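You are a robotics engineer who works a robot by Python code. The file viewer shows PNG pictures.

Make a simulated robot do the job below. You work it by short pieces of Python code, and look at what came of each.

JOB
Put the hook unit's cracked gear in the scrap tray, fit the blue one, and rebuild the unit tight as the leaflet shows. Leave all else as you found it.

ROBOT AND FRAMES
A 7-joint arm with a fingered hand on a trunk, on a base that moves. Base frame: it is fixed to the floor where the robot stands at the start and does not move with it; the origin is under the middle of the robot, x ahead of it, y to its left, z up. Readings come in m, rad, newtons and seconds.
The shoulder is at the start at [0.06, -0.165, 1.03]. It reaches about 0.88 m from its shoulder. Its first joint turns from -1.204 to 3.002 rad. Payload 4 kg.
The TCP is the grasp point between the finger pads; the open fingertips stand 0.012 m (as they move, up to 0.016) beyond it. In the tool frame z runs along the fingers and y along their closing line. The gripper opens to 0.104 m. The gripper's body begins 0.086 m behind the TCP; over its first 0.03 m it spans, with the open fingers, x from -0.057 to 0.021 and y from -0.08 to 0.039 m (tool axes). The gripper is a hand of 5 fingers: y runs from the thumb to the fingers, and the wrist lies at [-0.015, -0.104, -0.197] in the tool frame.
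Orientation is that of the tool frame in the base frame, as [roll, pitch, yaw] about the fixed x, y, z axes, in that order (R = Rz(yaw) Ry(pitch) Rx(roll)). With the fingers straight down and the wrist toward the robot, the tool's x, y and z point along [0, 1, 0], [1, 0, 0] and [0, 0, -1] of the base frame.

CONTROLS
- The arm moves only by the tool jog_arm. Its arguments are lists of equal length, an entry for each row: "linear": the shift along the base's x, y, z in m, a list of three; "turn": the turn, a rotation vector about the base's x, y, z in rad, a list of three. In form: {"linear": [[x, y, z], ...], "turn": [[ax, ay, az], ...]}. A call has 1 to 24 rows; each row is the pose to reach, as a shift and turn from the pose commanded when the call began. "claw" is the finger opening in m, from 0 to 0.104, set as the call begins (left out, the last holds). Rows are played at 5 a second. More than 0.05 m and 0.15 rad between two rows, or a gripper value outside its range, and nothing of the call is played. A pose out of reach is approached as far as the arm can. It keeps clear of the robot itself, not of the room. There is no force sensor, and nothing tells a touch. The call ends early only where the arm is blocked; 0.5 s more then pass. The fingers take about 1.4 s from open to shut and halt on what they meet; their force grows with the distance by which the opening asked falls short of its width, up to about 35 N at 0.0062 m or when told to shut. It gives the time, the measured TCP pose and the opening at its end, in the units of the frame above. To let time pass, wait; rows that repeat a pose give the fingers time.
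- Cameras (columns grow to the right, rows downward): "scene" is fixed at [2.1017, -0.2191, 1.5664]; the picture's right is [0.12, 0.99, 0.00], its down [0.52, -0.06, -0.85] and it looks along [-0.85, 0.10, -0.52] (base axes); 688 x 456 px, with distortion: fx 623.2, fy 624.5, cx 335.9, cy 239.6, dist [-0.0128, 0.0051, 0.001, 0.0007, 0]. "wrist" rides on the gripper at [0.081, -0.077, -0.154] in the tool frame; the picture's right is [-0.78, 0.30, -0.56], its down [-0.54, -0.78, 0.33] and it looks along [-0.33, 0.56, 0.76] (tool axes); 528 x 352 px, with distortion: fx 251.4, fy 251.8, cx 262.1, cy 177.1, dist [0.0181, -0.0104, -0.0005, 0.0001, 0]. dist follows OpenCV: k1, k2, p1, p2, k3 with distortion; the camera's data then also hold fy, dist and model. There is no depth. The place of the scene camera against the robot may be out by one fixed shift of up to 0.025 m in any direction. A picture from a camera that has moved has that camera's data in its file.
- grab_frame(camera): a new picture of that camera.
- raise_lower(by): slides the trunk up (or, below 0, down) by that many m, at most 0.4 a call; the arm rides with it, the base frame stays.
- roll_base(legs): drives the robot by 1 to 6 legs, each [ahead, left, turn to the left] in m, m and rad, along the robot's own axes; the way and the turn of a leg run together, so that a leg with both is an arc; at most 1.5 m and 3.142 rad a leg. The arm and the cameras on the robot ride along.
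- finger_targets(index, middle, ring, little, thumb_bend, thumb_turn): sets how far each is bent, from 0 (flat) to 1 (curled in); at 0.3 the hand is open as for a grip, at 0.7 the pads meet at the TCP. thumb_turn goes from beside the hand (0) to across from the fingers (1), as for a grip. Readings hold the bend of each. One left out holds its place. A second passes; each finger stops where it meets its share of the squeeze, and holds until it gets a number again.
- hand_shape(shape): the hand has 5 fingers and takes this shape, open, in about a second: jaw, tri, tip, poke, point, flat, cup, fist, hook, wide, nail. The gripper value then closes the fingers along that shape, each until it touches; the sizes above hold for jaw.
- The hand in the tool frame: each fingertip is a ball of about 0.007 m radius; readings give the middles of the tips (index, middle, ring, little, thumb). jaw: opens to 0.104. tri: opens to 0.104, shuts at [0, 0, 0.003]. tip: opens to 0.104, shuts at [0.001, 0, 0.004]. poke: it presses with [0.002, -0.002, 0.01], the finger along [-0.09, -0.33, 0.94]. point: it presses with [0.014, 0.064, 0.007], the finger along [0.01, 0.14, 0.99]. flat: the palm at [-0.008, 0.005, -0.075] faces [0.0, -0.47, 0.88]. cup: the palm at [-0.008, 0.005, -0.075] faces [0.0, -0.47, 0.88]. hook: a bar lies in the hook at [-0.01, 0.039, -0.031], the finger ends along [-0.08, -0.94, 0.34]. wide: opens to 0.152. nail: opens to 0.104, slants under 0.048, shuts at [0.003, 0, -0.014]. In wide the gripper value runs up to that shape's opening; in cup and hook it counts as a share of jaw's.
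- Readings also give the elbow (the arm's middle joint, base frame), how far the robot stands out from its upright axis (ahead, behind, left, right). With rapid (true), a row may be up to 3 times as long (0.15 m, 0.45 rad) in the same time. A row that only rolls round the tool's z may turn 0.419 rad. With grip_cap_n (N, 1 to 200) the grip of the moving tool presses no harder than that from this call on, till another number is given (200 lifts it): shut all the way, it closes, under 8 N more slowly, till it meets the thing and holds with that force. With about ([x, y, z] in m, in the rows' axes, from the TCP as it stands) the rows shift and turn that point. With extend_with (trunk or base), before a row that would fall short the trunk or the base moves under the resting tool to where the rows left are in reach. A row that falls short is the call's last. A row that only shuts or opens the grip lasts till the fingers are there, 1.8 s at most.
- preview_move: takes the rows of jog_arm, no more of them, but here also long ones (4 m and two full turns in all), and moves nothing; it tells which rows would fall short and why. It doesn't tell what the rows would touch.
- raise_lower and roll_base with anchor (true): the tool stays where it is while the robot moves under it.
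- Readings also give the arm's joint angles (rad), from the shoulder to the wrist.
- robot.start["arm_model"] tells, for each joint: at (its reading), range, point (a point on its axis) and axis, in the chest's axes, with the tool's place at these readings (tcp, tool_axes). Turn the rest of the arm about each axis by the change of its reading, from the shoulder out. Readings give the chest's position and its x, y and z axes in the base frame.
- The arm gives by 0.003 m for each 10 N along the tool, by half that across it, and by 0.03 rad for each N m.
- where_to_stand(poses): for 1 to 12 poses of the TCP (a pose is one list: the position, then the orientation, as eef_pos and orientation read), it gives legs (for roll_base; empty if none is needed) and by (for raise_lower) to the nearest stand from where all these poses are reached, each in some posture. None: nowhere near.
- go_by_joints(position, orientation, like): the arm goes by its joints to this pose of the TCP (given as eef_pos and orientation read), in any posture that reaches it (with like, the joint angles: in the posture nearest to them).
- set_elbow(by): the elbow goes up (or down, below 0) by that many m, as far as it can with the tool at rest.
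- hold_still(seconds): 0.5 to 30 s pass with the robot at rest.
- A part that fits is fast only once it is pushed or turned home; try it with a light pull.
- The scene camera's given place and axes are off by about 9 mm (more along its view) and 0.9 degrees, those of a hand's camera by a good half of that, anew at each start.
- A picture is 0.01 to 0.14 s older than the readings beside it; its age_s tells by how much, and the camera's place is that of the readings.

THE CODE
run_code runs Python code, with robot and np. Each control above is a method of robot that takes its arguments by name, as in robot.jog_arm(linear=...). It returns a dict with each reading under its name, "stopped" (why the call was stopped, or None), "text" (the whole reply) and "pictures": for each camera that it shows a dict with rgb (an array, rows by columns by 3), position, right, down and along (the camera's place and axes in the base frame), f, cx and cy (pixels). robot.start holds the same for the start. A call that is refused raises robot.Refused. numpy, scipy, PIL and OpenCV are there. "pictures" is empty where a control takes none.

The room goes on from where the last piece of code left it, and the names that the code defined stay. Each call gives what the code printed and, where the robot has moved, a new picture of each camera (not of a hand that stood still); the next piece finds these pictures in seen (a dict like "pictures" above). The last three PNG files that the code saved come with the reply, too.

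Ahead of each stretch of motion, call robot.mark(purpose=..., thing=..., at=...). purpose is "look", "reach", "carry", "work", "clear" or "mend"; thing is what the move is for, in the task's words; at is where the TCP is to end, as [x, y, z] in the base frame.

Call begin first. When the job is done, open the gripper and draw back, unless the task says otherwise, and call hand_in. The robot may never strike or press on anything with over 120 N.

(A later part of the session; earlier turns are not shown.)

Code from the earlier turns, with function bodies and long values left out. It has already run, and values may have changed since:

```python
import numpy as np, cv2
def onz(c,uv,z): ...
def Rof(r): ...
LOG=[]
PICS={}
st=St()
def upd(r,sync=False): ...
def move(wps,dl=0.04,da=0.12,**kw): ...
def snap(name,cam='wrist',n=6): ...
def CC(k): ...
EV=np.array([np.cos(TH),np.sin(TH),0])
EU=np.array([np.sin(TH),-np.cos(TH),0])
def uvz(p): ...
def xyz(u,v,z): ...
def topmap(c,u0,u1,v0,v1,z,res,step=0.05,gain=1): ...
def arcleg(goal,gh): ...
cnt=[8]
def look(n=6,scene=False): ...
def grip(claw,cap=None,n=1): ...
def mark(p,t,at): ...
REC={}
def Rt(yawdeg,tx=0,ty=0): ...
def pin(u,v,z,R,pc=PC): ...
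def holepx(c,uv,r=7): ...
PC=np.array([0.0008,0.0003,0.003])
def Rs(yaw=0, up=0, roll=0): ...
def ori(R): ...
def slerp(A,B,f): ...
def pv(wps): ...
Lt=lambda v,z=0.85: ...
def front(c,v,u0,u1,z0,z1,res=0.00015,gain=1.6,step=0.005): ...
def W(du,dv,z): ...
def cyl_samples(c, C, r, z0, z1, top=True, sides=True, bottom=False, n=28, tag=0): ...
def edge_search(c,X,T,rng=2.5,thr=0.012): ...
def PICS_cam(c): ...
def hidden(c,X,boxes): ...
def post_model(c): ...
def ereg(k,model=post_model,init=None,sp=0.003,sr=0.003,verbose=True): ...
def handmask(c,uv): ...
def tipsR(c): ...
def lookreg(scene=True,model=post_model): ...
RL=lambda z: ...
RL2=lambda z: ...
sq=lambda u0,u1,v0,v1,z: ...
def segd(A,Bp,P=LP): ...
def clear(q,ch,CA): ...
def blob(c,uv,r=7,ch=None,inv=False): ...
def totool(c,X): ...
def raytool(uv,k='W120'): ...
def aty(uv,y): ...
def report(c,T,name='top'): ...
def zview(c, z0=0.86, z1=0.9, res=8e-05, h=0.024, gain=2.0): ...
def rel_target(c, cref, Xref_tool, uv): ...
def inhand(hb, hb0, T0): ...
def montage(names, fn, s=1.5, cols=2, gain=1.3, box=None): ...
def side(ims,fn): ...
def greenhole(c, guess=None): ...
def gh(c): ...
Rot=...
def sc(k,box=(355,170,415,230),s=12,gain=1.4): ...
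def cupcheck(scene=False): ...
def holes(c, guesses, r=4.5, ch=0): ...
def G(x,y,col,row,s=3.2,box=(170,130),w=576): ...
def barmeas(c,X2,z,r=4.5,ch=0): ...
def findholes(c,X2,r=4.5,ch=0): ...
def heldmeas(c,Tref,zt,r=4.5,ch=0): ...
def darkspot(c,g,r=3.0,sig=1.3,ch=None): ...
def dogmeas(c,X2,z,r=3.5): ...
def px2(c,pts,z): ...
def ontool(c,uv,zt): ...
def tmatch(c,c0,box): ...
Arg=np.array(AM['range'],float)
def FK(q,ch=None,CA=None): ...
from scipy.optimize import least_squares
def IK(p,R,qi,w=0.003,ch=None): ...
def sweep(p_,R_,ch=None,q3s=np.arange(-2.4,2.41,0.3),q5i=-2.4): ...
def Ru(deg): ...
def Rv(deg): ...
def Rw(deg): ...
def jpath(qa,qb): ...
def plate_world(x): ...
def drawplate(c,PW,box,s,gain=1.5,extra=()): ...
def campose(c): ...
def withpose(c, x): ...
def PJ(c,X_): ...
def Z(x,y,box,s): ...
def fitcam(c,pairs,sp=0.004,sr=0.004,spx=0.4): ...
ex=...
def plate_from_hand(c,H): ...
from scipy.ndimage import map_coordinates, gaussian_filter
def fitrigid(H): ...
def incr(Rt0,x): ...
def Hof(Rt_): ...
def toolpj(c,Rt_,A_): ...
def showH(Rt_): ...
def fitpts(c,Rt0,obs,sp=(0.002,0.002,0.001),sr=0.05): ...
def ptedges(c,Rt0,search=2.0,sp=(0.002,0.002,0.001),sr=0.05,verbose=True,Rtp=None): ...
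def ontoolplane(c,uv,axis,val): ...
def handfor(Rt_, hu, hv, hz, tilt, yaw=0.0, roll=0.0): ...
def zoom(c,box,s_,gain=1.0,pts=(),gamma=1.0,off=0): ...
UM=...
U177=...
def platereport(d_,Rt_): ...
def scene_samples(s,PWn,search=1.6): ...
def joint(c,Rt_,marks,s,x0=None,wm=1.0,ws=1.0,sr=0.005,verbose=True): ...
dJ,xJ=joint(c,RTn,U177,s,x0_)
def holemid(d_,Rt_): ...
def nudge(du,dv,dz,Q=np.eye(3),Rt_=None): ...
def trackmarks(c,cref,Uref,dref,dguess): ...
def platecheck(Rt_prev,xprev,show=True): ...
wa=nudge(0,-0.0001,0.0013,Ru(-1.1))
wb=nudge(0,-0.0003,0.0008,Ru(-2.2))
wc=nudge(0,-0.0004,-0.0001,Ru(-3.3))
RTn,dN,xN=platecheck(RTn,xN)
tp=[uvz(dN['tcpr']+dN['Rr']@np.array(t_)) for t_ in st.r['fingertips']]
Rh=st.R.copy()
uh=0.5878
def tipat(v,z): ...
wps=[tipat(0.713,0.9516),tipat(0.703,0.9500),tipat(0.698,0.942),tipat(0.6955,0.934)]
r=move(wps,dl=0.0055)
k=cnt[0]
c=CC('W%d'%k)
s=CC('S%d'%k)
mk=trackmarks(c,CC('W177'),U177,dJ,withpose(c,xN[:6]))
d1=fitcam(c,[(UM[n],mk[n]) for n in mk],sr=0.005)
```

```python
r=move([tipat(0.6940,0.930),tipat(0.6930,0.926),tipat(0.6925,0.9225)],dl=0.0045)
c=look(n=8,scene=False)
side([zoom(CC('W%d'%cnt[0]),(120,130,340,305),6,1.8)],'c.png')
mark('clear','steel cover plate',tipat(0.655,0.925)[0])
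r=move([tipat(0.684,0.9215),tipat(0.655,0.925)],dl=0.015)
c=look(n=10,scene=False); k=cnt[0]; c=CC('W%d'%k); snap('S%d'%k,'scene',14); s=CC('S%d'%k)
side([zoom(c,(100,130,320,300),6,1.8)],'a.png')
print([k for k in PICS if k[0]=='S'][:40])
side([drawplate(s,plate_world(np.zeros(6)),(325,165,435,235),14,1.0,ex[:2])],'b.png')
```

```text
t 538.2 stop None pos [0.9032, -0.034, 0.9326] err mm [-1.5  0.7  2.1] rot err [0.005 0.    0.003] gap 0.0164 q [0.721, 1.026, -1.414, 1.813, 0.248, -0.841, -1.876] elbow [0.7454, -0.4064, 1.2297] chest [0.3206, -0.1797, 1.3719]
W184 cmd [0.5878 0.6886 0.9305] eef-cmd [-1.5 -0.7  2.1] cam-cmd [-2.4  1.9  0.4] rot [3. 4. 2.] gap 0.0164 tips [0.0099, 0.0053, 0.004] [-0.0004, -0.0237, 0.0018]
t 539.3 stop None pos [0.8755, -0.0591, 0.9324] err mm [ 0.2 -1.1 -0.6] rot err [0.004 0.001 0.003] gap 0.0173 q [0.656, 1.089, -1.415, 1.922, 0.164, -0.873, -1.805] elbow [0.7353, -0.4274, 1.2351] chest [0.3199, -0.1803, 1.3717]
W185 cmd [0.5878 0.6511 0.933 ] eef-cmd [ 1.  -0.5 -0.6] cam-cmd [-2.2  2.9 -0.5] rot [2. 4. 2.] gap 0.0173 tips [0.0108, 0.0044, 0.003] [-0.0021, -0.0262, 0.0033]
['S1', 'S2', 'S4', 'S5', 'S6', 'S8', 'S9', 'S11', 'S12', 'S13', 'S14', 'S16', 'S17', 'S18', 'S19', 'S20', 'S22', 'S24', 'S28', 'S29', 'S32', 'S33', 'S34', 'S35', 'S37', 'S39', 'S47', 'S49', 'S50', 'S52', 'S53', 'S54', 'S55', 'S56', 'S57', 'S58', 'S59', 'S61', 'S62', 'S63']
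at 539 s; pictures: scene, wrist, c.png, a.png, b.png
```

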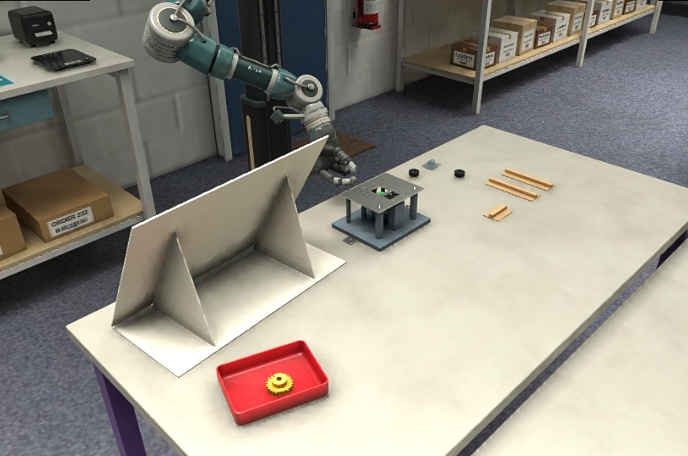

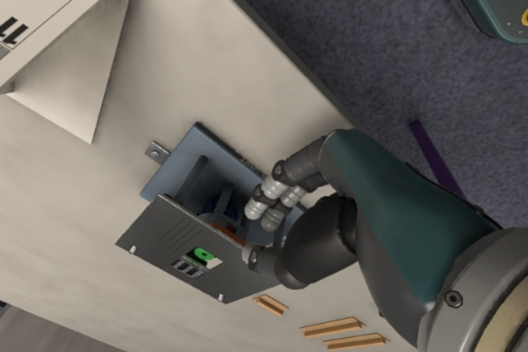

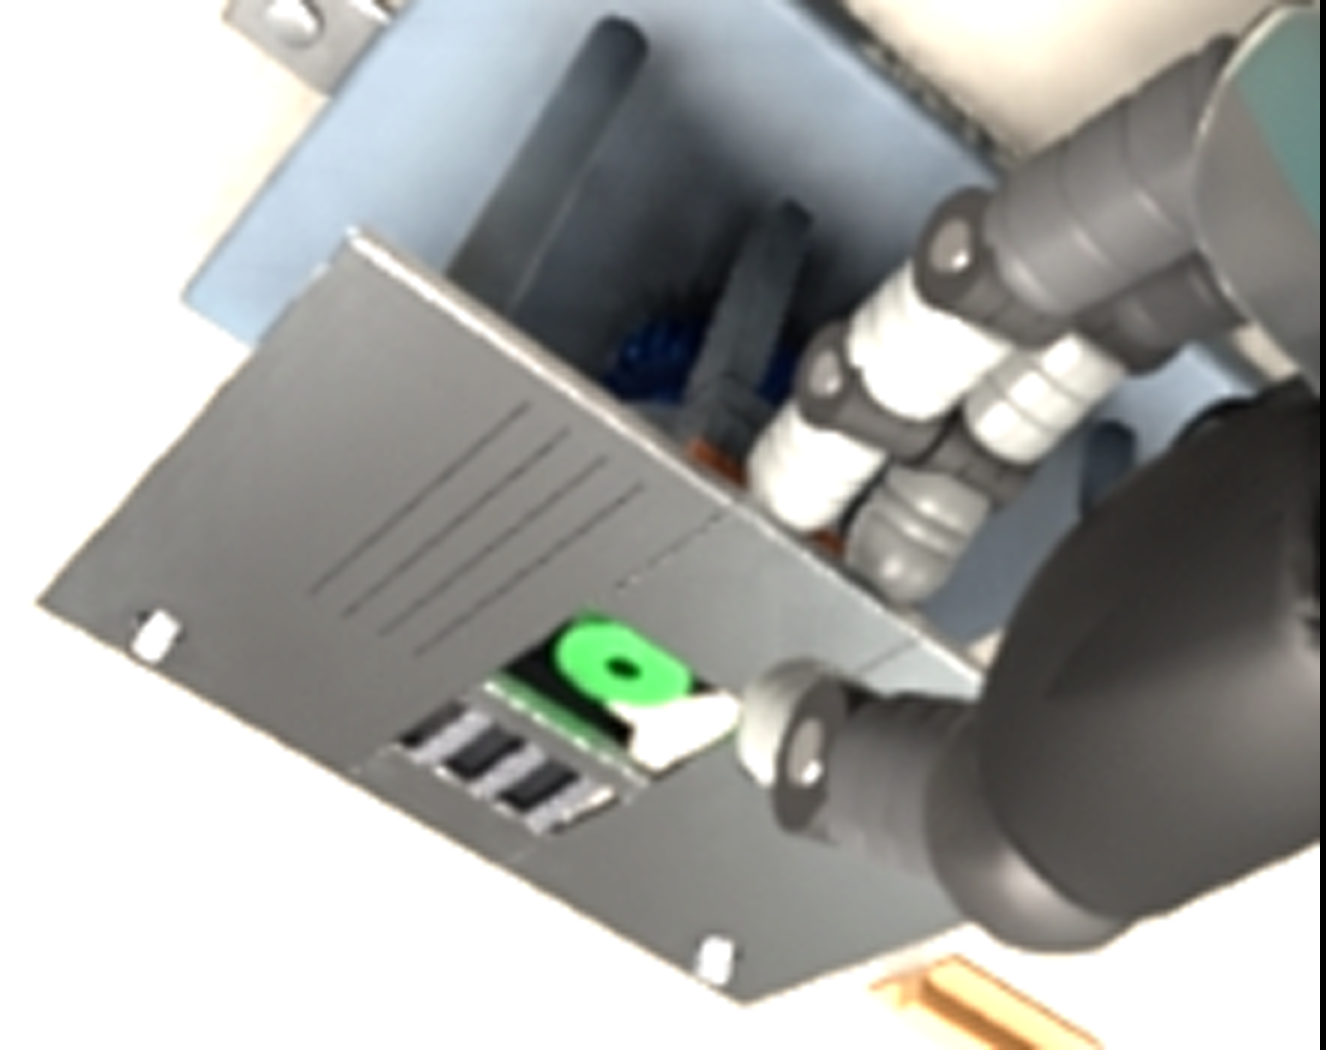

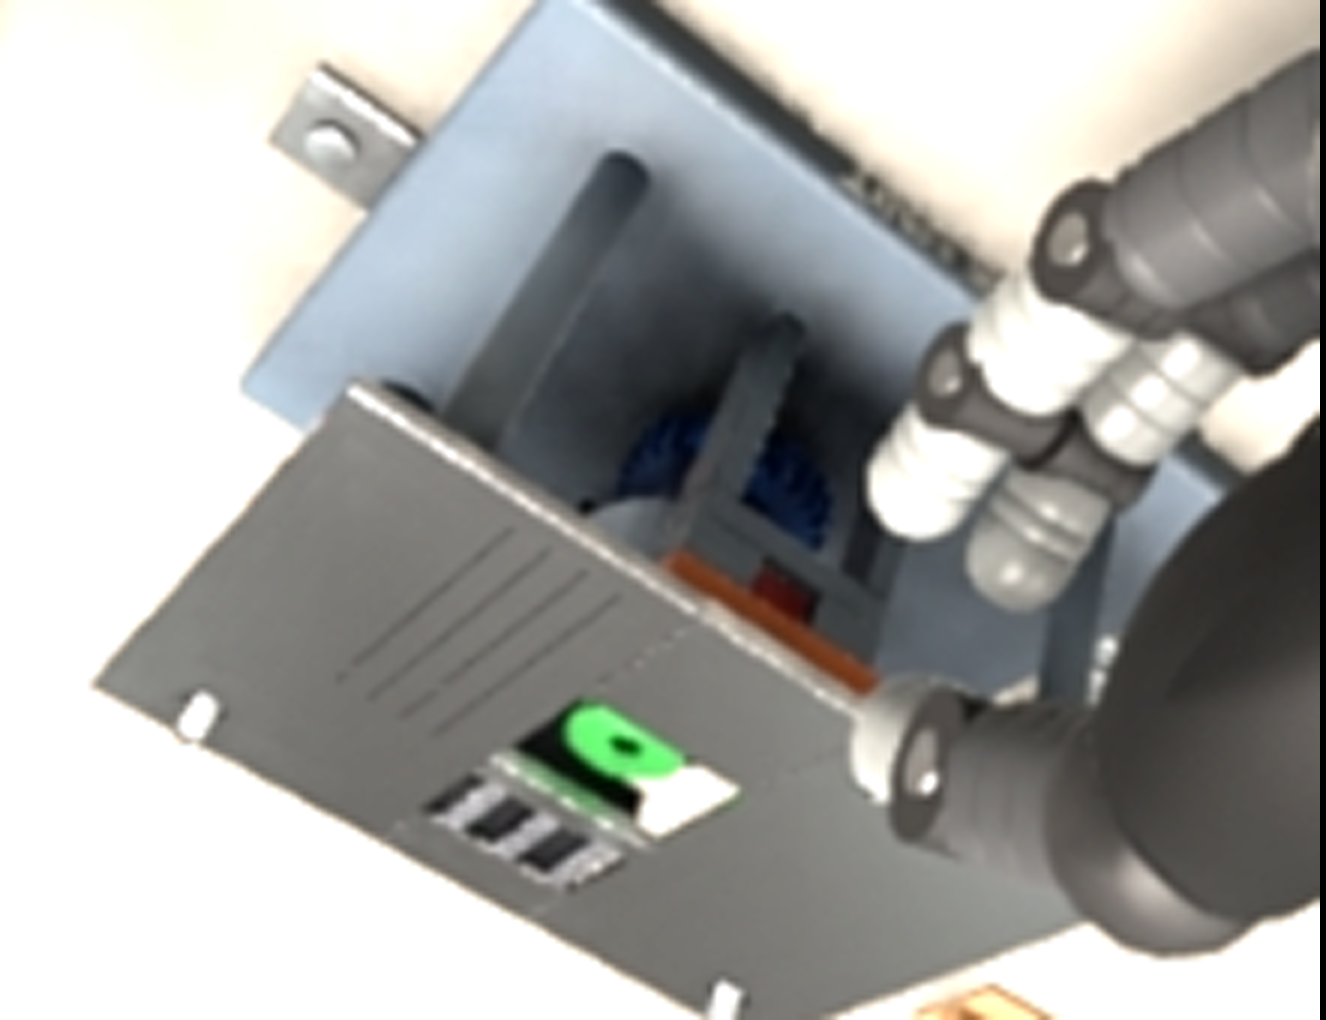

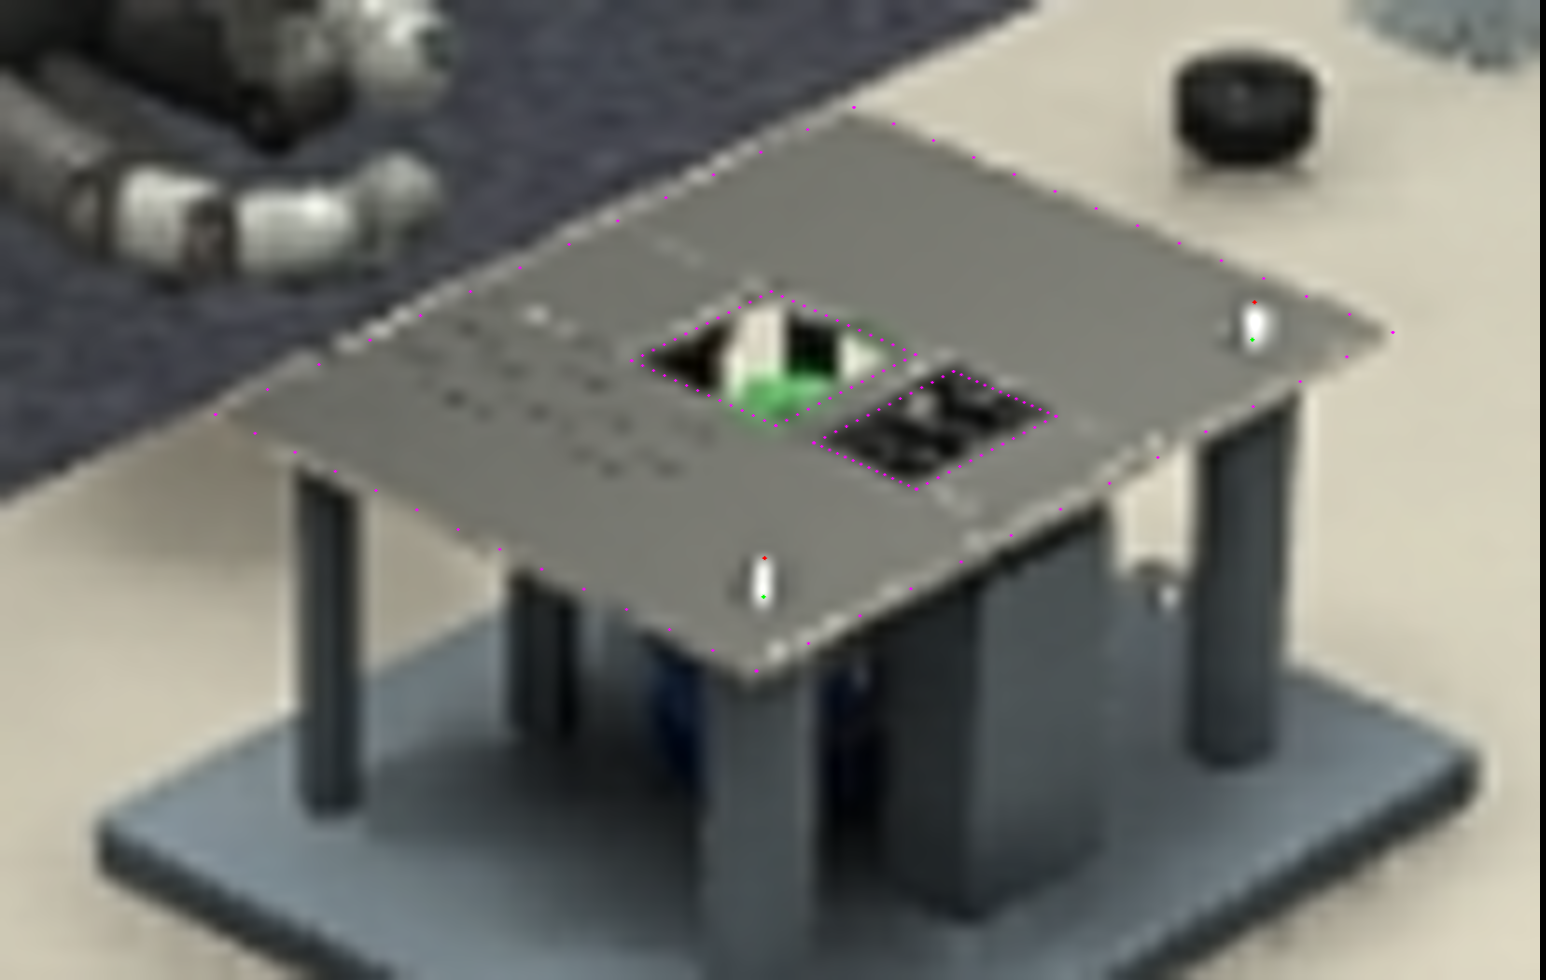

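```python
for i in range(16,60):
    k='W%d'%i
    if k in PICS and 'cmd' in PICS[k]:
        c=PICS[k]; R=c['cmd'][1]
        print(k, np.round(uvz(c['cmd'][0]),4), 'yaw',round(np.degrees(np.arctan2(-(R[:,1]@EU),R[:,1]@EV))), 'gap',c['gap'], 'S' if 'S%d'%i in PICS else '')
print(REC['nutL'],REC['nutR'],REC['lid'])
```

```text
W16 [0.531  0.7902 0.9745] yaw -160 gap 0.0437 S
W17 [0.5306 0.792  0.9465] yaw -160 gap 0.0171 S
W18 [0.5304 0.7929 0.947 ] yaw 20 gap 0.0167 S
W19 [0.5306 0.792  0.9473] yaw -160 gap 0.0173 S
W20 [0.5304 0.7929 0.9503] yaw 20 gap 0.0159 S
W21 [0.5306 0.792  0.9475] yaw -160 gap 0.0183 
W22 [0.5304 0.7929 0.9495] yaw 20 gap 0.0156 S
W23 [0.5306 0.792  0.948 ] yaw -160 gap 0.0182 
W24 [0.5304 0.7929 0.95  ] yaw 20 gap 0.0173 S
W25 [0.5304 0.7929 0.9507] yaw 20 gap 0.0148 
W26 [0.5304 0.7929 0.9512] yaw 20 gap 0.0197 
W27 [0.5304 0.7929 0.9517] yaw 20 gap 0.0195 
W28 [0.5304 0.7929 0.9517] yaw 20 gap 0.0195 S
W29 [0.5304 0.7929 0.9547] yaw 20 gap 0.0193 S
W30 [0.5304 0.7929 0.9542] yaw 20 gap 0.0186 
W31 [0.5304 0.7929 0.9547] yaw 20 gap 0.0187 
W32 [0.5304 0.7929 0.9547] yaw 20 gap 0.0187 S
W33 [0.35   0.645  0.8622] yaw 0 gap 0.0186 S
W34 [0.35   0.645  0.8622] yaw 0 gap 0.0426 S
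W35 [0.6423 0.7921 0.9748] yaw -170 gap 0.0436 S
W36 [0.6423 0.7921 0.9468] yaw -170 gap 0.0169 
W37 [0.6441 0.7915 0.9488] yaw 10 gap 0.0169 S
W38 [0.6441 0.7915 0.9505] yaw 10 gap 0.0189 
W39 [0.6441 0.7915 0.9505] yaw 10 gap 0.0189 S
W40 [0.6441 0.7915 0.9518] yaw 10 gap 0.0188 
W41 [0.6441 0.7915 0.9523] yaw 10 gap 0.0192 
W42 [0.6441 0.7915 0.9528] yaw 10 gap 0.0187 
W43 [0.6441 0.7915 0.9533] yaw 10 gap 0.0194 
W44 [0.6441 0.7915 0.9538] yaw 10 gap 0.0173 
W45 [0.6441 0.7915 0.9543] yaw 10 gap 0.0162 
W46 [0.6441 0.7915 0.9548] yaw 10 gap 0.0156 
W47 [0.6441 0.7915 0.9548] yaw 10 gap 0.0156 S
W48 [0.275 0.73  0.862] yaw 0 gap 0.0153 
W49 [0.275 0.73  0.862] yaw 0 gap 0.0438 S
W50 [0.582  0.75   0.9675] yaw 0 gap 0.1278 S
W51 [0.582  0.7495 0.9298] yaw 0 gap 0.1278 
W52 [0.582  0.7495 0.9298] yaw 0 gap 0.1074 S
W53 [0.582  0.7495 0.9458] yaw 0 gap 0.0405 S
W54 [0.582  0.7495 0.9458] yaw 0 gap 0.0 S
W55 [0.582  0.7495 0.9858] yaw 0 gap 0.1024 S
W56 [0.63  0.712 0.975] yaw -87 gap 0.0691 S
W57 [0.6308 0.7076 0.9397] yaw -87 gap 0.0614 S
W58 [0.6458 0.7096 0.9389] yaw -87 gap 0.0652 S
W59 [0.6578 0.7136 0.9401] yaw -87 gap 0.0606 S
{'p': array([0.951 , 0.075 , 0.9547]), 'R': array([[-0.8507,  0.5254,  0.0183],
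       [ 0.5257,  0.8502,  0.0297],
       [ 0.    ,  0.0349, -0.9994]]), 'pic': 31, 'spot': array([0.7231, 0.1249, 0.8622]), 'Rs': array([[-0.6196,  0.7845,  0.0274],
       [ 0.7849,  0.6192,  0.0216],
       [ 0.    ,  0.0349, -0.9994]]), 'pic_spot': 33, 'pic_rel': 34} {'p': array([ 1.0204, -0.0151,  0.9548]), 'R': array([[-0.7465,  0.665 ,  0.0232],
       [ 0.6654,  0.746 ,  0.0261],
       [ 0.    ,  0.0349, -0.9994]]), 'pic': 46, 'spot': array([0.7434, 0.2364, 0.862 ]), 'Rs': array([[-0.6196,  0.7845,  0.0274],
       [ 0.7849,  0.6192,  0.0216],
       [ 0.    ,  0.0349, -0.9994]]), 'pic_spot': 48, 'pic_rel': 49} {'p': array([ 0.946 , -0.0005,  0.95  ]), 'R': array([[ 0.7849,  0.6181,  0.0432],
       [ 0.6196, -0.783 , -0.0548],
       [ 0.    ,  0.0698, -0.9976]]), 'pic': 12, 'gap': 0.0155, 'spot': array([0.6798, 0.1799, 0.87  ]), 'Rs': array([[ 0.7849,  0.6181,  0.0432],
       [ 0.6196, -0.783 , -0.0548],
       [ 0.    ,  0.0698, -0.9976]]), 'pic_rel': 15}
at 539 s; pictures: none, as the robot has not moved
```

```python
seen_=set()
for L in LOG:
    if 'eef_pos' not in L: continue
    p_=uvz(L['eef_pos']); R_=Rof(L); yw=round(np.degrees(np.arctan2(-(R_[:,1]@EU),R_[:,1]@EV))/10)*10
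    key=(round(p_[0],2),round(p_[1],2),round(p_[2]/0.02),yw)
    if L['time']<230 and key not in seen_ and p_[2]<1.0:
        seen_.add(key); print(round(L['time']),np.round(p_,3),yw,np.round(L['joint angles'],2).tolist(),np.round(L['chest position'],3).tolist(),L['robot x, y, heading'])
print(st.r['joint angles'], st.r['robot x, y, heading'], st.r['chest position'], PC)
montage(['W16','W17','W31','W33','W34','W35','W46','W48','W49'],'a.png',3.2,cols=3,box=(180,140,340,300),gain=1.8)
```

```text
8 [1.164 0.622 0.99 ] -50 [1.55, 0.39, -1.23, 0.65, -1.8, 0.46, -2.77] [0.325, -0.383, 1.029] [0.3197, -0.3794, 0.002]
39 [0.586 0.746 0.991] -90 [1.55, 0.88, -1.83, 2.0, -1.97, 1.92, -0.44] [0.441, -0.087, 1.278] [0.4365, -0.0866, 0.67]
40 [0.588 0.743 0.949] -90 [1.52, 0.85, -1.94, 1.96, -2.02, 1.81, -0.4] [0.44, -0.087, 1.284] [0.4365, -0.0866, 0.67]
44 [0.587 0.742 0.951] -90 [1.54, 0.8, -1.98, 1.96, -2.02, 1.85, -0.36] [0.442, -0.087, 1.283] [0.4365, -0.0865, 0.67]
46 [0.588 0.742 0.986] -90 [1.64, 0.8, -2.02, 1.99, -1.95, 1.86, -0.36] [0.441, -0.086, 1.29] [0.4365, -0.0866, 0.67]
50 [0.279 0.644 0.883] -90 [1.25, -0.06, -1.92, 1.6, -1.78, 1.97, 0.21] [0.44, -0.085, 1.286] [0.4365, -0.0866, 0.67]
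51 [0.28  0.645 0.87 ] -90 [1.18, -0.05, -1.88, 1.57, -1.86, 2.01, 0.18] [0.44, -0.085, 1.29] [0.4365, -0.0866, 0.67]
53 [0.281 0.645 0.906] -90 [1.26, -0.03, -1.87, 1.67, -1.8, 2.02, 0.17] [0.441, -0.085, 1.291] [0.4365, -0.0866, 0.67]
56 [0.533 0.789 0.975] -160 [1.61, 0.54, -2.01, 1.3, -1.18, 1.81, 0.36] [0.442, -0.088, 1.287] [0.4365, -0.0866, 0.67]
58 [0.532 0.792 0.947] -160 [1.56, 0.52, -2.02, 1.26, -1.2, 1.78, 0.34] [0.442, -0.088, 1.287] [0.4365, -0.0866, 0.67]
65 [0.532 0.793 0.947] 20 [1.66, 1.12, -2.16, 2.04, -2.46, 0.63, -2.08] [0.442, -0.089, 1.288] [0.4365, -0.0866, 0.67]
78 [0.53  0.793 0.952] 20 [1.66, 1.13, -2.14, 2.05, -2.44, 0.64, -2.08] [0.441, -0.088, 1.287] [0.4365, -0.0865, 0.67]
127 [0.531 0.792 0.951] -160 [1.52, 0.53, -1.93, 1.26, -1.25, 1.83, 0.36] [0.441, -0.087, 1.285] [0.4365, -0.0866, 0.67]
160 [0.351 0.646 0.875] 0 [1.31, 0.45, -2.19, 2.28, -2.86, 1.57, -1.0] [0.44, -0.088, 1.284] [0.4365, -0.0866, 0.67]
161 [0.351 0.645 0.864] 0 [1.35, 0.4, -2.27, 2.25, -2.86, 1.53, -0.92] [0.44, -0.086, 1.286] [0.4365, -0.0866, 0.67]
168 [0.644 0.793 0.975] -170 [1.61, 0.72, -2.02, 1.2, -1.21, 1.85, 0.26] [0.442, -0.088, 1.286] [0.4365, -0.0866, 0.67]
169 [0.643 0.792 0.948] -170 [1.55, 0.7, -2.02, 1.16, -1.23, 1.8, 0.24] [0.442, -0.088, 1.286] [0.4365, -0.0866, 0.67]
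176 [0.646 0.791 0.949] 10 [1.75, 1.35, -2.22, 1.97, -2.3, 0.56, -2.27] [0.443, -0.09, 1.283] [0.4365, -0.0865, 0.67]
177 [0.646 0.791 0.95 ] 10 [1.76, 1.35, -2.22, 1.97, -2.29, 0.56, -2.27] [0.442, -0.09, 1.282] [0.4365, -0.0865, 0.67]
189 [0.644 0.79  0.951] 10 [1.76, 1.35, -2.22, 1.97, -2.29, 0.57, -2.28] [0.441, -0.089, 1.283] [0.4365, -0.0865, 0.67]
[0.656, 1.089, -1.415, 1.922, 0.164, -0.873, -1.805] [0.3126, -0.1758, 0.683] [0.3199, -0.1803, 1.3717] [0.0008 0.0003 0.003 ]
at 539 s; pictures: a.png
```

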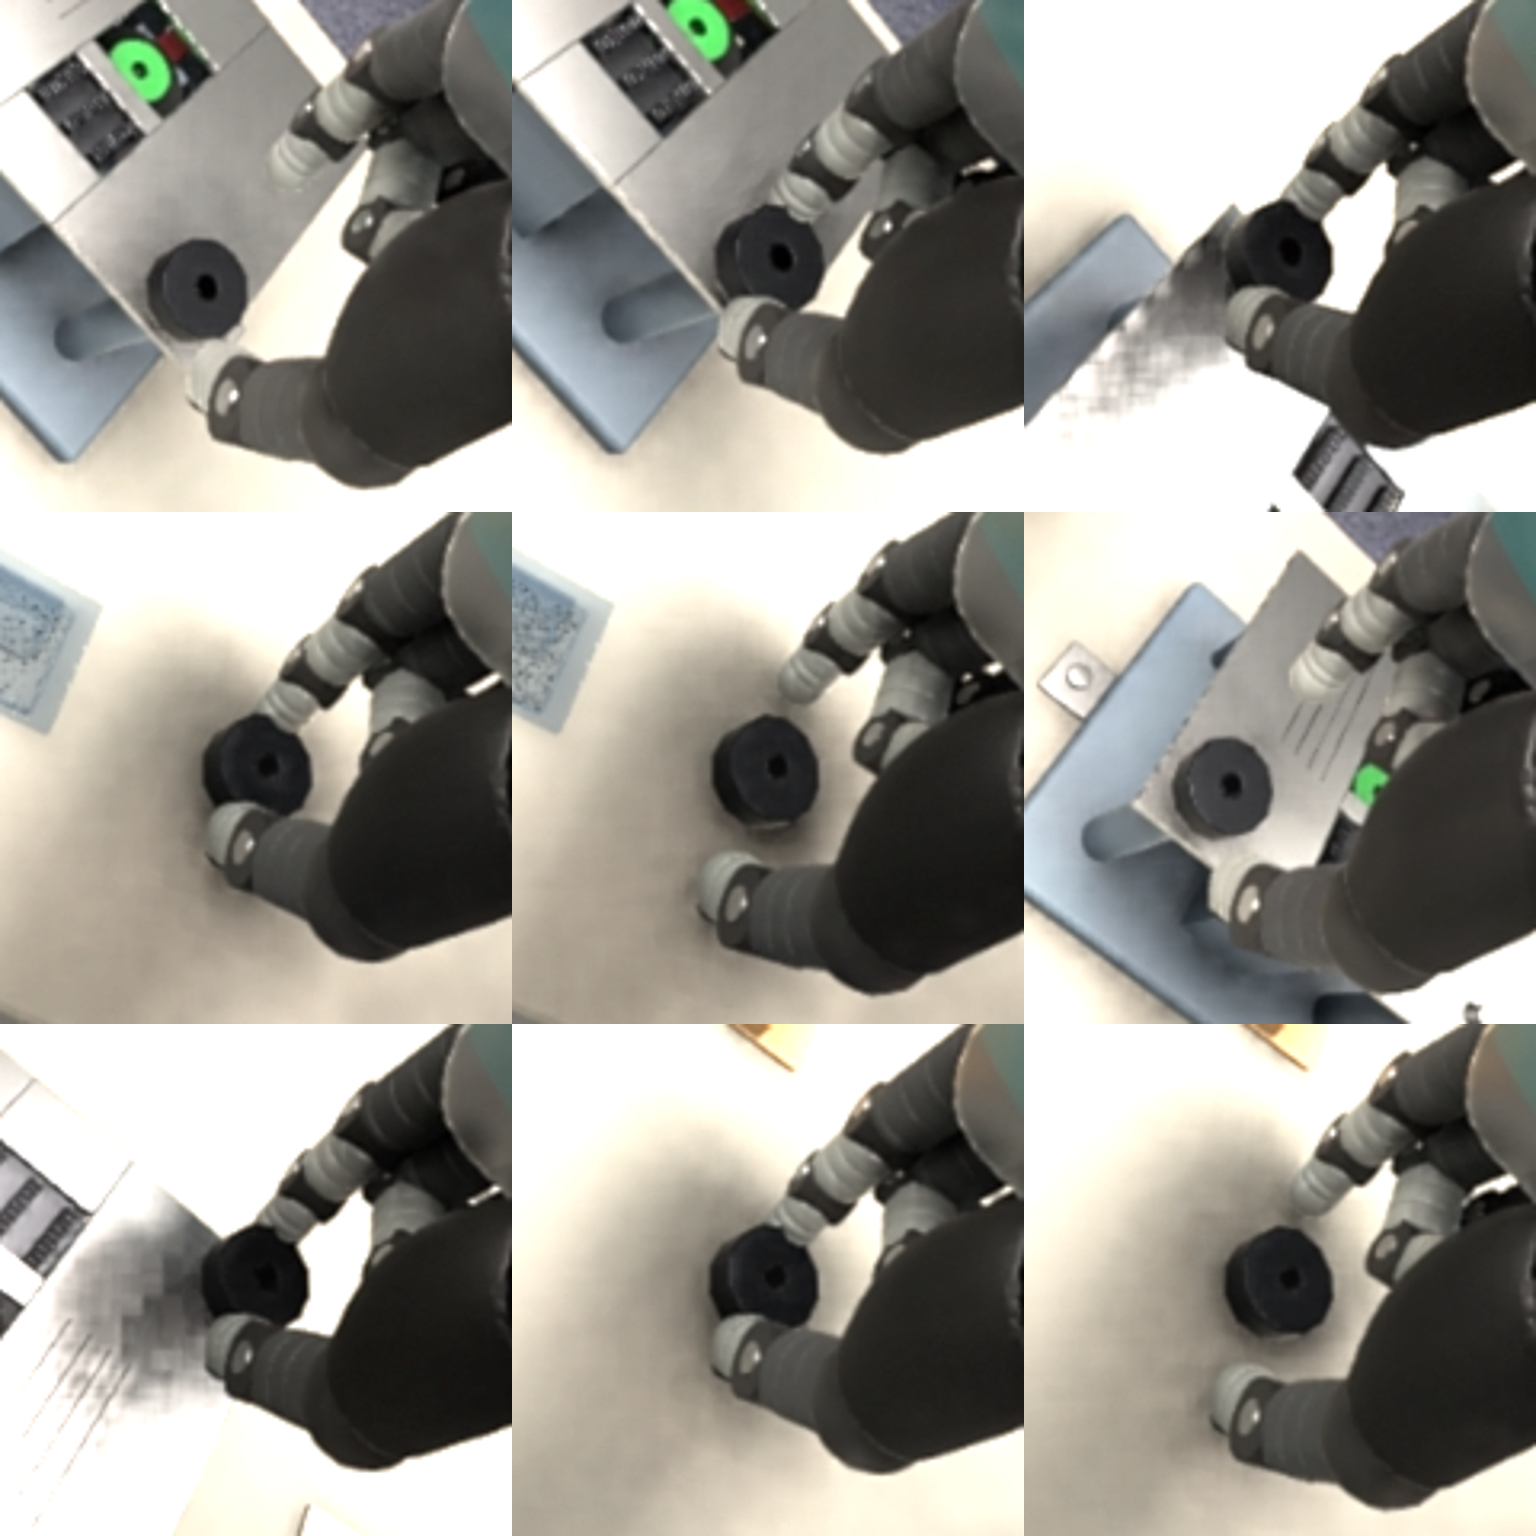

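```python
chA=np.array([0.441,-0.087,1.284]); 
CA_now=np.array(st.r['chest axes']).T; CA_A=Rw(np.degrees(0.670-0.683))@CA_now
def IKc(p,R,qi,ch,CA,w=0.003):
    def f_(q):
        a,b,_=FK(q,ch,CA); return np.r_[(a-p),0.2*Rot.from_matrix(b@R.T).as_rotvec(),w*(q-qi)]
    s_=least_squares(f_,np.clip(qi,Arg[:,0]+0.03,Arg[:,1]-0.03),bounds=(Arg[:,0]+0.02,Arg[:,1]-0.02))
    a,b,pts=FK(s_.x,ch,CA); return s_.x,np.linalg.norm(a-p)
qN,e1=IKc(xyz(0.35,0.645,0.93),Rt(-40,-2),np.array([1.35,0.4,-2.1,2.1,-2.4,1.7,-0.6]),chA,CA_A); print(np.round(qN,2),e1)
pB,RB,_=FK(qN); print(np.round(uvz(pB),3))
qcur=np.array(st.r['joint angles'])
print('direct'); jpath(qcur,qN)
qb,_,_,_=IK(xyz(0.57,0.60,0.985),Rs(5,-20,0),qcur); print(np.round(qb,2)); jpath(qb,qN)
```

```text
[ 1.37  0.25 -1.99  2.2  -2.28  1.95 -0.42] 1.636996207914404e-05
[0.344 0.492 1.018]
direct
0.0 tcp [0.587 0.649 0.934] z [-0.02  0.97 -0.26] elbow [0.794 0.31  1.234] wrist [0.57  0.484 1.084] cam [0.667 0.522 1.052] cam-forearm 0.104
0.1 tcp [0.462 0.675 0.987] z [-0.33  0.94 -0.  ] elbow [0.778 0.335 1.224] wrist [0.529 0.489 1.093] cam [0.6   0.56  1.051] cam-forearm 0.109
0.2 tcp [0.344 0.65  1.045] z [-0.62  0.76  0.21] elbow [0.76  0.36  1.217] wrist [0.49  0.491 1.105] cam [0.522 0.587 1.064] cam-forearm 0.109
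0.3 tcp [0.251 0.582 1.09 ] z [-0.82  0.45  0.35] elbow [0.74  0.385 1.215] wrist [0.452 0.49  1.119] cam [0.441 0.592 1.084] cam-forearm 0.109
0.4 tcp [0.195 0.491 1.109] z [-0.93  0.06  0.37] elbow [0.719 0.411 1.216] wrist [0.418 0.485 1.134] cam [0.366 0.576 1.106] cam-forearm 0.109
0.5 tcp [0.182 0.401 1.097] z [-0.91 -0.32  0.25] elbow [0.696 0.435 1.221] wrist [0.386 0.476 1.15 ] cam [0.306 0.544 1.12 ] cam-forearm 0.109
0.6 tcp [0.204 0.34  1.061] z [-0.78 -0.62  0.01] elbow [0.672 0.458 1.231] wrist [0.358 0.464 1.166] cam [0.268 0.508 1.124] cam-forearm 0.109
0.7 tcp [0.247 0.324 1.017] z [-0.57 -0.76 -0.32] elbow [0.647 0.478 1.243] wrist [0.334 0.45  1.18 ] cam [0.247 0.483 1.122] cam-forearm 0.109
0.8 tcp [0.293 0.355 0.984] z [-0.33 -0.68 -0.66] elbow [0.621 0.497 1.258] wrist [0.313 0.433 1.193] cam [0.239 0.473 1.124] cam-forearm 0.109
0.9 tcp [0.328 0.419 0.981] z [-0.11 -0.39 -0.91] elbow [0.594 0.512 1.277] wrist [0.297 0.415 1.203] cam [0.234 0.475 1.137] cam-forearm 0.109
1.0 tcp [0.344 0.492 1.018] z [ 0.02  0.03 -1.  ] elbow [0.567 0.524 1.297] wrist [0.285 0.397 1.211] cam [0.229 0.48  1.169] cam-forearm 0.109
len 0.9542524063243039
[ 0.71  1.24 -1.41  2.18  0.36 -0.94 -1.89]
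0.0 tcp [0.57  0.6   0.985] z [-0.08  0.94 -0.34] elbow [0.816 0.289 1.274] wrist [0.568 0.45  1.151] cam [0.661 0.489 1.11 ] cam-forearm 0.103
0.1 tcp [0.459 0.633 1.037] z [-0.36  0.93 -0.05] elbow [0.802 0.315 1.258] wrist [0.534 0.456 1.151] cam [0.602 0.526 1.103] cam-forearm 0.108
0.2 tcp [0.351 0.616 1.095] z [-0.61  0.76  0.21] elbow [0.784 0.343 1.245] wrist [0.5   0.46  1.155] cam [0.53  0.554 1.109] cam-forearm 0.109
0.3 tcp [0.264 0.555 1.141] z [-0.8   0.46  0.38] elbow [0.764 0.371 1.238] wrist [0.466 0.461 1.161] cam [0.453 0.563 1.124] cam-forearm 0.109
0.4 tcp [0.21  0.466 1.158] z [-0.9   0.07  0.43] elbow [0.741 0.399 1.234] wrist [0.433 0.46  1.168] cam [0.379 0.551 1.141] cam-forearm 0.109
0.5 tcp [0.195 0.378 1.142] z [-0.89 -0.32  0.33] elbow [0.716 0.426 1.235] wrist [0.402 0.455 1.176] cam [0.32  0.521 1.15 ] cam-forearm 0.109
0.6 tcp [0.215 0.317 1.097] z [-0.77 -0.63  0.09] elbow [0.689 0.451 1.241] wrist [0.373 0.448 1.185] cam [0.279 0.489 1.148] cam-forearm 0.109
0.7 tcp [0.256 0.302 1.041] z [-0.56 -0.78 -0.26] elbow [0.66  0.474 1.25 ] wrist [0.347 0.438 1.194] cam [0.257 0.466 1.138] cam-forearm 0.109
0.8 tcp [0.3   0.338 0.997] z [-0.32 -0.71 -0.62] elbow [0.63  0.494 1.263] wrist [0.323 0.426 1.201] cam [0.246 0.46  1.132] cam-forearm 0.109
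0.9 tcp [0.332 0.41  0.985] z [-0.11 -0.42 -0.9 ] elbow [0.599 0.511 1.279] wrist [0.302 0.412 1.207] cam [0.238 0.469 1.14 ] cam-forearm 0.109
1.0 tcp [0.344 0.492 1.018] z [ 0.02  0.03 -1.  ] elbow [0.567 0.524 1.297] wrist [0.285 0.397 1.211] cam [0.229 0.48  1.169] cam-forearm 0.109
len 0.952697614148133
at 539 s; pictures: none, as the robot has not moved
```

```python
def plen(qa,qb):
    P_=np.array([FK(qa+(qb-qa)*f_)[0] for f_ in np.linspace(0,1,21)])
    d_=P_[-1]-P_[0]; t_=np.clip((P_-P_[0])@d_/(d_@d_),0,1); dev=np.linalg.norm(P_-P_[0]-t_[:,None]*d_,axis=1).max()
    return round(np.linalg.norm(np.diff(P_,axis=0),axis=1).sum(),2), round(dev,2), round(P_[:,2].min(),3)
for (u_,v_,z_,yw,upd_) in [(0.586,0.52,0.97,0,3),(0.55,0.56,0.98,15,5),(0.50,0.58,0.99,30,5),(0.46,0.58,1.0,45,0),(0.50,0.58,0.99,30,15)]:
    q_=qcur.copy()
    for f_ in np.linspace(0.2,1,5):
        q_,e1,e2,_=IK(st.p+(xyz(u_,v_,z_)-st.p)*f_,slerp(st.R,Rs(yw,upd_,0),f_),q_)
    for ywn in (-40,-70):
        qN,e1=IKc(xyz(0.35,0.645,0.93),Rt(ywn,-2),np.array([1.35,0.3,-2.1,2.0,-2.2,1.7,-0.3]),chA,CA_A)
        print((u_,v_,z_,yw,upd_),np.round(q_,2),ywn,np.round(qN,2),plen(q_,qN))
```

```text
(0.586, 0.52, 0.97, 0, 3) [ 0.26  1.25 -1.45  2.19 -0.71 -1.05 -1.21] -40 [ 1.48  0.2  -2.08  2.2  -2.2   1.85 -0.34] (np.float64(0.85), np.float64(0.24), np.float64(0.97))
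(0.586, 0.52, 0.97, 0, 3) [ 0.26  1.25 -1.45  2.19 -0.71 -1.05 -1.21] -70 [ 1.39  0.17 -1.94  2.01 -1.91  1.98 -0.  ] (np.float64(0.8), np.float64(0.22), np.float64(0.969))
(0.55, 0.56, 0.98, 15, 5) [ 0.31  1.26 -1.38  2.13 -0.74 -0.74 -1.29] -40 [ 1.48  0.2  -2.08  2.2  -2.2   1.85 -0.34] (np.float64(0.77), np.float64(0.21), np.float64(0.972))
(0.55, 0.56, 0.98, 15, 5) [ 0.31  1.26 -1.38  2.13 -0.74 -0.74 -1.29] -70 [ 1.39  0.17 -1.94  2.01 -1.91  1.98 -0.  ] (np.float64(0.72), np.float64(0.2), np.float64(0.971))
(0.5, 0.58, 0.99, 30, 5) [ 0.35  1.24 -1.3   2.1  -0.65 -0.46 -1.49] -40 [ 1.48  0.2  -2.08  2.2  -2.2   1.85 -0.34] (np.float64(0.71), np.float64(0.21), np.float64(0.975))
(0.5, 0.58, 0.99, 30, 5) [ 0.35  1.24 -1.3   2.1  -0.65 -0.46 -1.49] -70 [ 1.39  0.17 -1.94  2.01 -1.91  1.98 -0.  ] (np.float64(0.66), np.float64(0.19), np.float64(0.976))
(0.46, 0.58, 1.0, 45, 0) [ 0.66  1.25 -1.51  2.1  -0.09 -0.26 -2.06] -40 [ 1.48  0.2  -2.08  2.2  -2.2   1.85 -0.34] (np.float64(0.71), np.float64(0.21), np.float64(0.981))
(0.46, 0.58, 1.0, 45, 0) [ 0.66  1.25 -1.51  2.1  -0.09 -0.26 -2.06] -70 [ 1.39  0.17 -1.94  2.01 -1.91  1.98 -0.  ] (np.float64(0.67), np.float64(0.19), np.float64(0.985))
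(0.5, 0.58, 0.99, 30, 15) [ 0.24  1.19 -1.25  2.   -1.21 -0.49 -1.03] -40 [ 1.48  0.2  -2.08  2.2  -2.2   1.85 -0.34] (np.float64(0.63), np.float64(0.19), np.float64(0.967))
(0.5, 0.58, 0.99, 30, 15) [ 0.24  1.19 -1.25  2.   -1.21 -0.49 -1.03] -70 [ 1.39  0.17 -1.94  2.01 -1.91  1.98 -0.  ] (np.float64(0.59), np.float64(0.17), np.float64(0.963))
at 539 s; pictures: none, as the robot has not moved
```

```python
mark('reach','left thumb nut',xyz(0.35,0.645,0.8622))
wps=[(xyz(0.565,0.615,0.955),Rs(10,-6,0)),(xyz(0.50,0.575,0.995),Rs(30,12,0))]
print(pv(wps))
r=move(wps,dl=0.045,da=0.14)
Rn=Rt(-45,-2)
qN,e1=IKc(xyz(0.35,0.645,0.93),Rn,np.array([1.4,0.25,-2.08,2.15,-2.2,1.85,-0.3]),chA,CA_A)
pB,RB,_=FK(qN); print(np.round(qN,2),np.round(uvz(pB),3), plen(np.array(st.r['joint angles']),qN))
r=robot.go_by_joints(position=list(pB),orientation=ori(RB),like=list(qN)); upd(r,True)
print(r['stopped'], np.round(uvz(r['eef_pos']),4), r['joint angles'], r['chest position'])
```

```text
every row is in reach
t 541.0 stop None pos [0.7628, -0.0371, 0.996] err mm [ 1.7 -0.9  1. ] rot err [-0.001  0.002  0.003] gap 0.0173 q [0.241, 1.225, -1.239, 2.059, -1.047, -0.473, -1.169] elbow [0.6921, -0.4885, 1.2452] chest [0.3195, -0.1807, 1.3717]
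[ 1.44  0.2  -2.04  2.17 -2.16  1.91 -0.3 ] [0.344 0.492 1.018] (np.float64(0.64), np.float64(0.19), np.float64(0.969))
None [0.3432 0.4913 1.018 ] [1.449, 0.199, -2.042, 2.185, -2.157, 1.906, -0.278] [0.319, -0.1782, 1.3692]
at 545 s; pictures: scene, wrist
```

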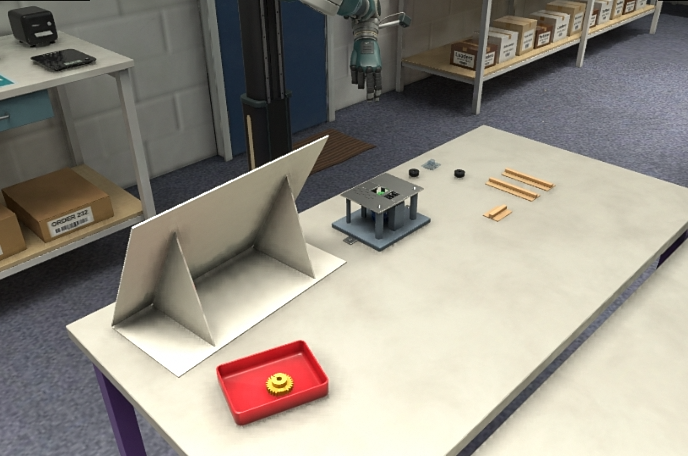

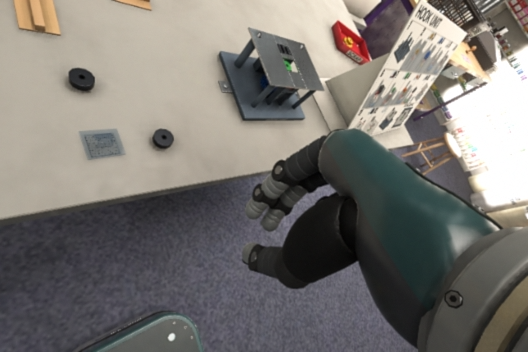

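```python
r=robot.hand_shape(shape='tip'); upd(r,True)
leg=arcleg(np.array([0.4360,-0.0870,0]),0.670); print(leg)
r=robot.roll_base(legs=[leg]); upd(r,True)
print(r['stopped'], r['robot x, y, heading'], np.round(uvz(r['eef_pos']),4), r['chest position'])
r=robot.raise_lower(by=float(1.285-r['chest position'][2])); upd(r,True)
print(r['stopped'], np.round(uvz(r['eef_pos']),4), r['chest position'], r['joint angles'])
c=look(n=8)
def nutfind(c,g,z):
    uv=PJ(c,g)[0]
    I=gaussian_filter(c['rgb'].astype(float).mean(2),1.2); x,y=int(uv[0]),int(uv[1]); h_=9
    sub=I[y-h_:y+h_+1,x-h_:x+h_+1]; j=np.unravel_index(np.argmin(sub),sub.shape)
    uv=holepx(c,(x-h_+j[1],y-h_+j[0]),r=6); uv=holepx(c,uv,r=6)
    X_=onz(c,uv,z); print('px',np.round(uv,2),np.round(uvz(X_),4),'tool',np.round(totool(c,X_)*1000,1)); return X_,uv
Xn,uvn=nutfind(c,xyz(0.35,0.645,0.8645),0.8645)
side([topmap(c,0.325,0.375,0.62,0.67,0.8645,0.0001,0.005,2.5),topmap(CC('W34'),0.325,0.375,0.62,0.67,0.8645,0.0001,0.005,2.5)],'a.png')
nutfind(CC('W34'),xyz(0.35,0.645,0.8645),0.8645); nutfind(CC('W33'),xyz(0.35,0.645,0.8645),0.8645)
```

```text
[0.1517413620003674, -0.007950737177682816, -0.013000000000000012]
None [0.4371, -0.0902, 0.665] [0.3552 0.6458 1.017 ] [0.4445, -0.0896, 1.37]
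None [0.3551 0.6445 0.9335] [0.4433, -0.0884, 1.2859] [1.447, 0.201, -2.04, 2.185, -2.159, 1.904, -0.279]
W186 cmd [0.3551 0.6445 0.9335] eef-cmd [0. 0. 0.] cam-cmd [-0.3  1.  -2.2] rot [-1. -2.  1.] gap 0.0945 tips [-0.0003, 0.0537, 0.0043] [-0.0001, -0.0595, 0.002]
px [219.27 238.09] [0.3476 0.6445 0.8645] tool [ 4.3 -7.9 66.6]
px [262.55 218.98] [0.3485 0.6432 0.8645] tool [ 1.9 -1.6 -1. ]
px [263.11 218.63] [0.3485 0.6437 0.8645] tool [ 1.5 -1.1 -1. ]
at 554 s; pictures: scene, wrist, a.png
```

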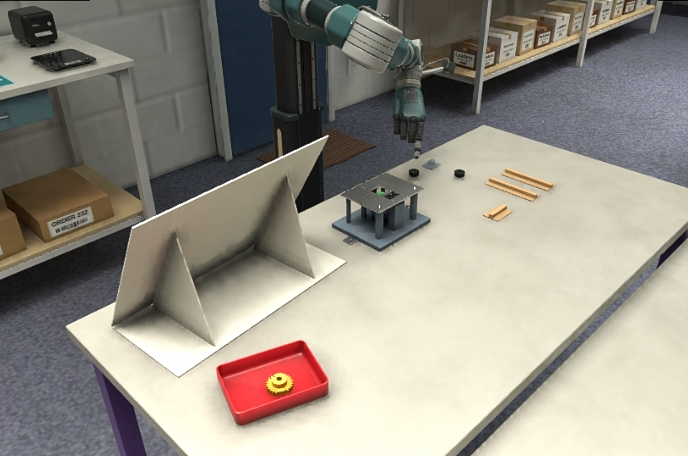

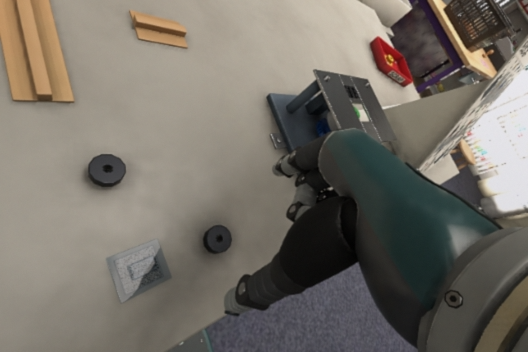

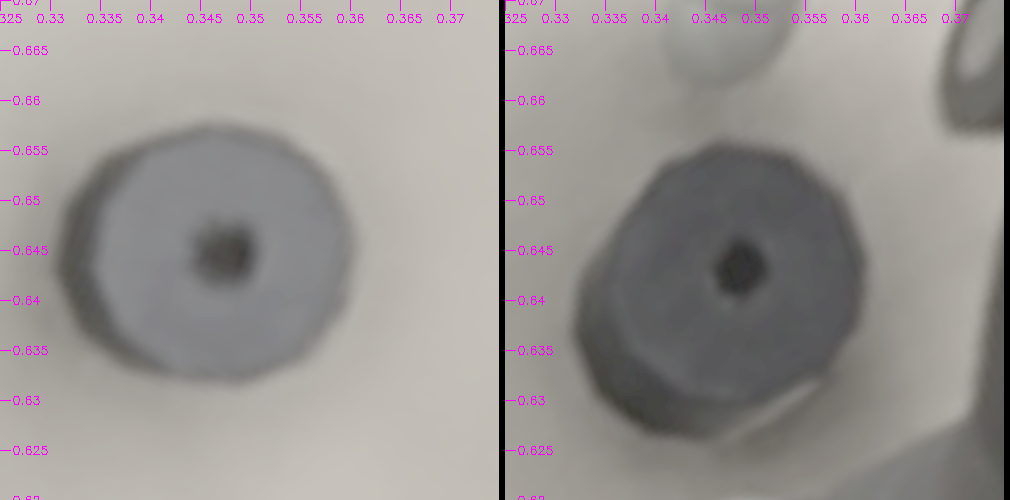

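```python
Rn=Rt(-43,-2)
Pn=pin(0.3482,0.6440,0.8602,Rn,PC)
r=move([(Pn+[0,0,0.035],Rn),(Pn+[0,0,0.012],Rn),(Pn,Rn)],dl=0.02,claw=0.042,grip_cap_n=15)
c=look(n=8)
Xn,uvn=nutfind(c,Xn,0.8640)
tl=totool(c,Xn)
if abs(tl[0]-0.0005)<0.0013 and abs(tl[1])<0.002:
    grip(0,15)
    c=look(n=8); Xn,uvn=nutfind(c,Xn,0.8640)
side([zoom(c,(215,175,315,265),8,2.5)],'a.png')
```

```text
t 557.2 stop None pos [0.7215, 0.1254, 0.8626] err mm [ 0.7  0.5 -0.6] rot err [-0.    -0.004 -0.001] gap 0.0387 q [1.337, 0.143, -2.169, 2.047, -2.3, 1.812, -0.279] elbow [0.8659, -0.006, 1.1969] chest [0.4432, -0.0883, 1.2859]
W187 cmd [0.3485 0.6432 0.8632] eef-cmd [ 0.1  0.9 -0.6] cam-cmd [-0.5  1.7 -0.3] rot [ 3. -1. -1.] gap 0.0387 tips [-0.0003, 0.0254, 0.0042] [0.0002, -0.0267, 0.0034]
px [264.7  217.55] [0.3478 0.6455 0.864 ] tool [ 0.6  0.4 -1.1]
gap 0.0231 bend [0.58, 0.96, 0.99, 0.99, 0.65, 1.0] None
W188 cmd [0.3485 0.6432 0.8632] eef-cmd [ 0.3  1.2 -0.9] cam-cmd [-0.3  2.  -0.7] rot [ 3. -1. -1.] gap 0.0231 tips [0.0008, 0.022, 0.0037] [0.0001, -0.012, 0.0009]
px [265.83 213.35] [0.3502 0.6486 0.864 ] tool [ 0.9  3.9 -1.4]
at 559 s; pictures: scene, wrist, a.png
```

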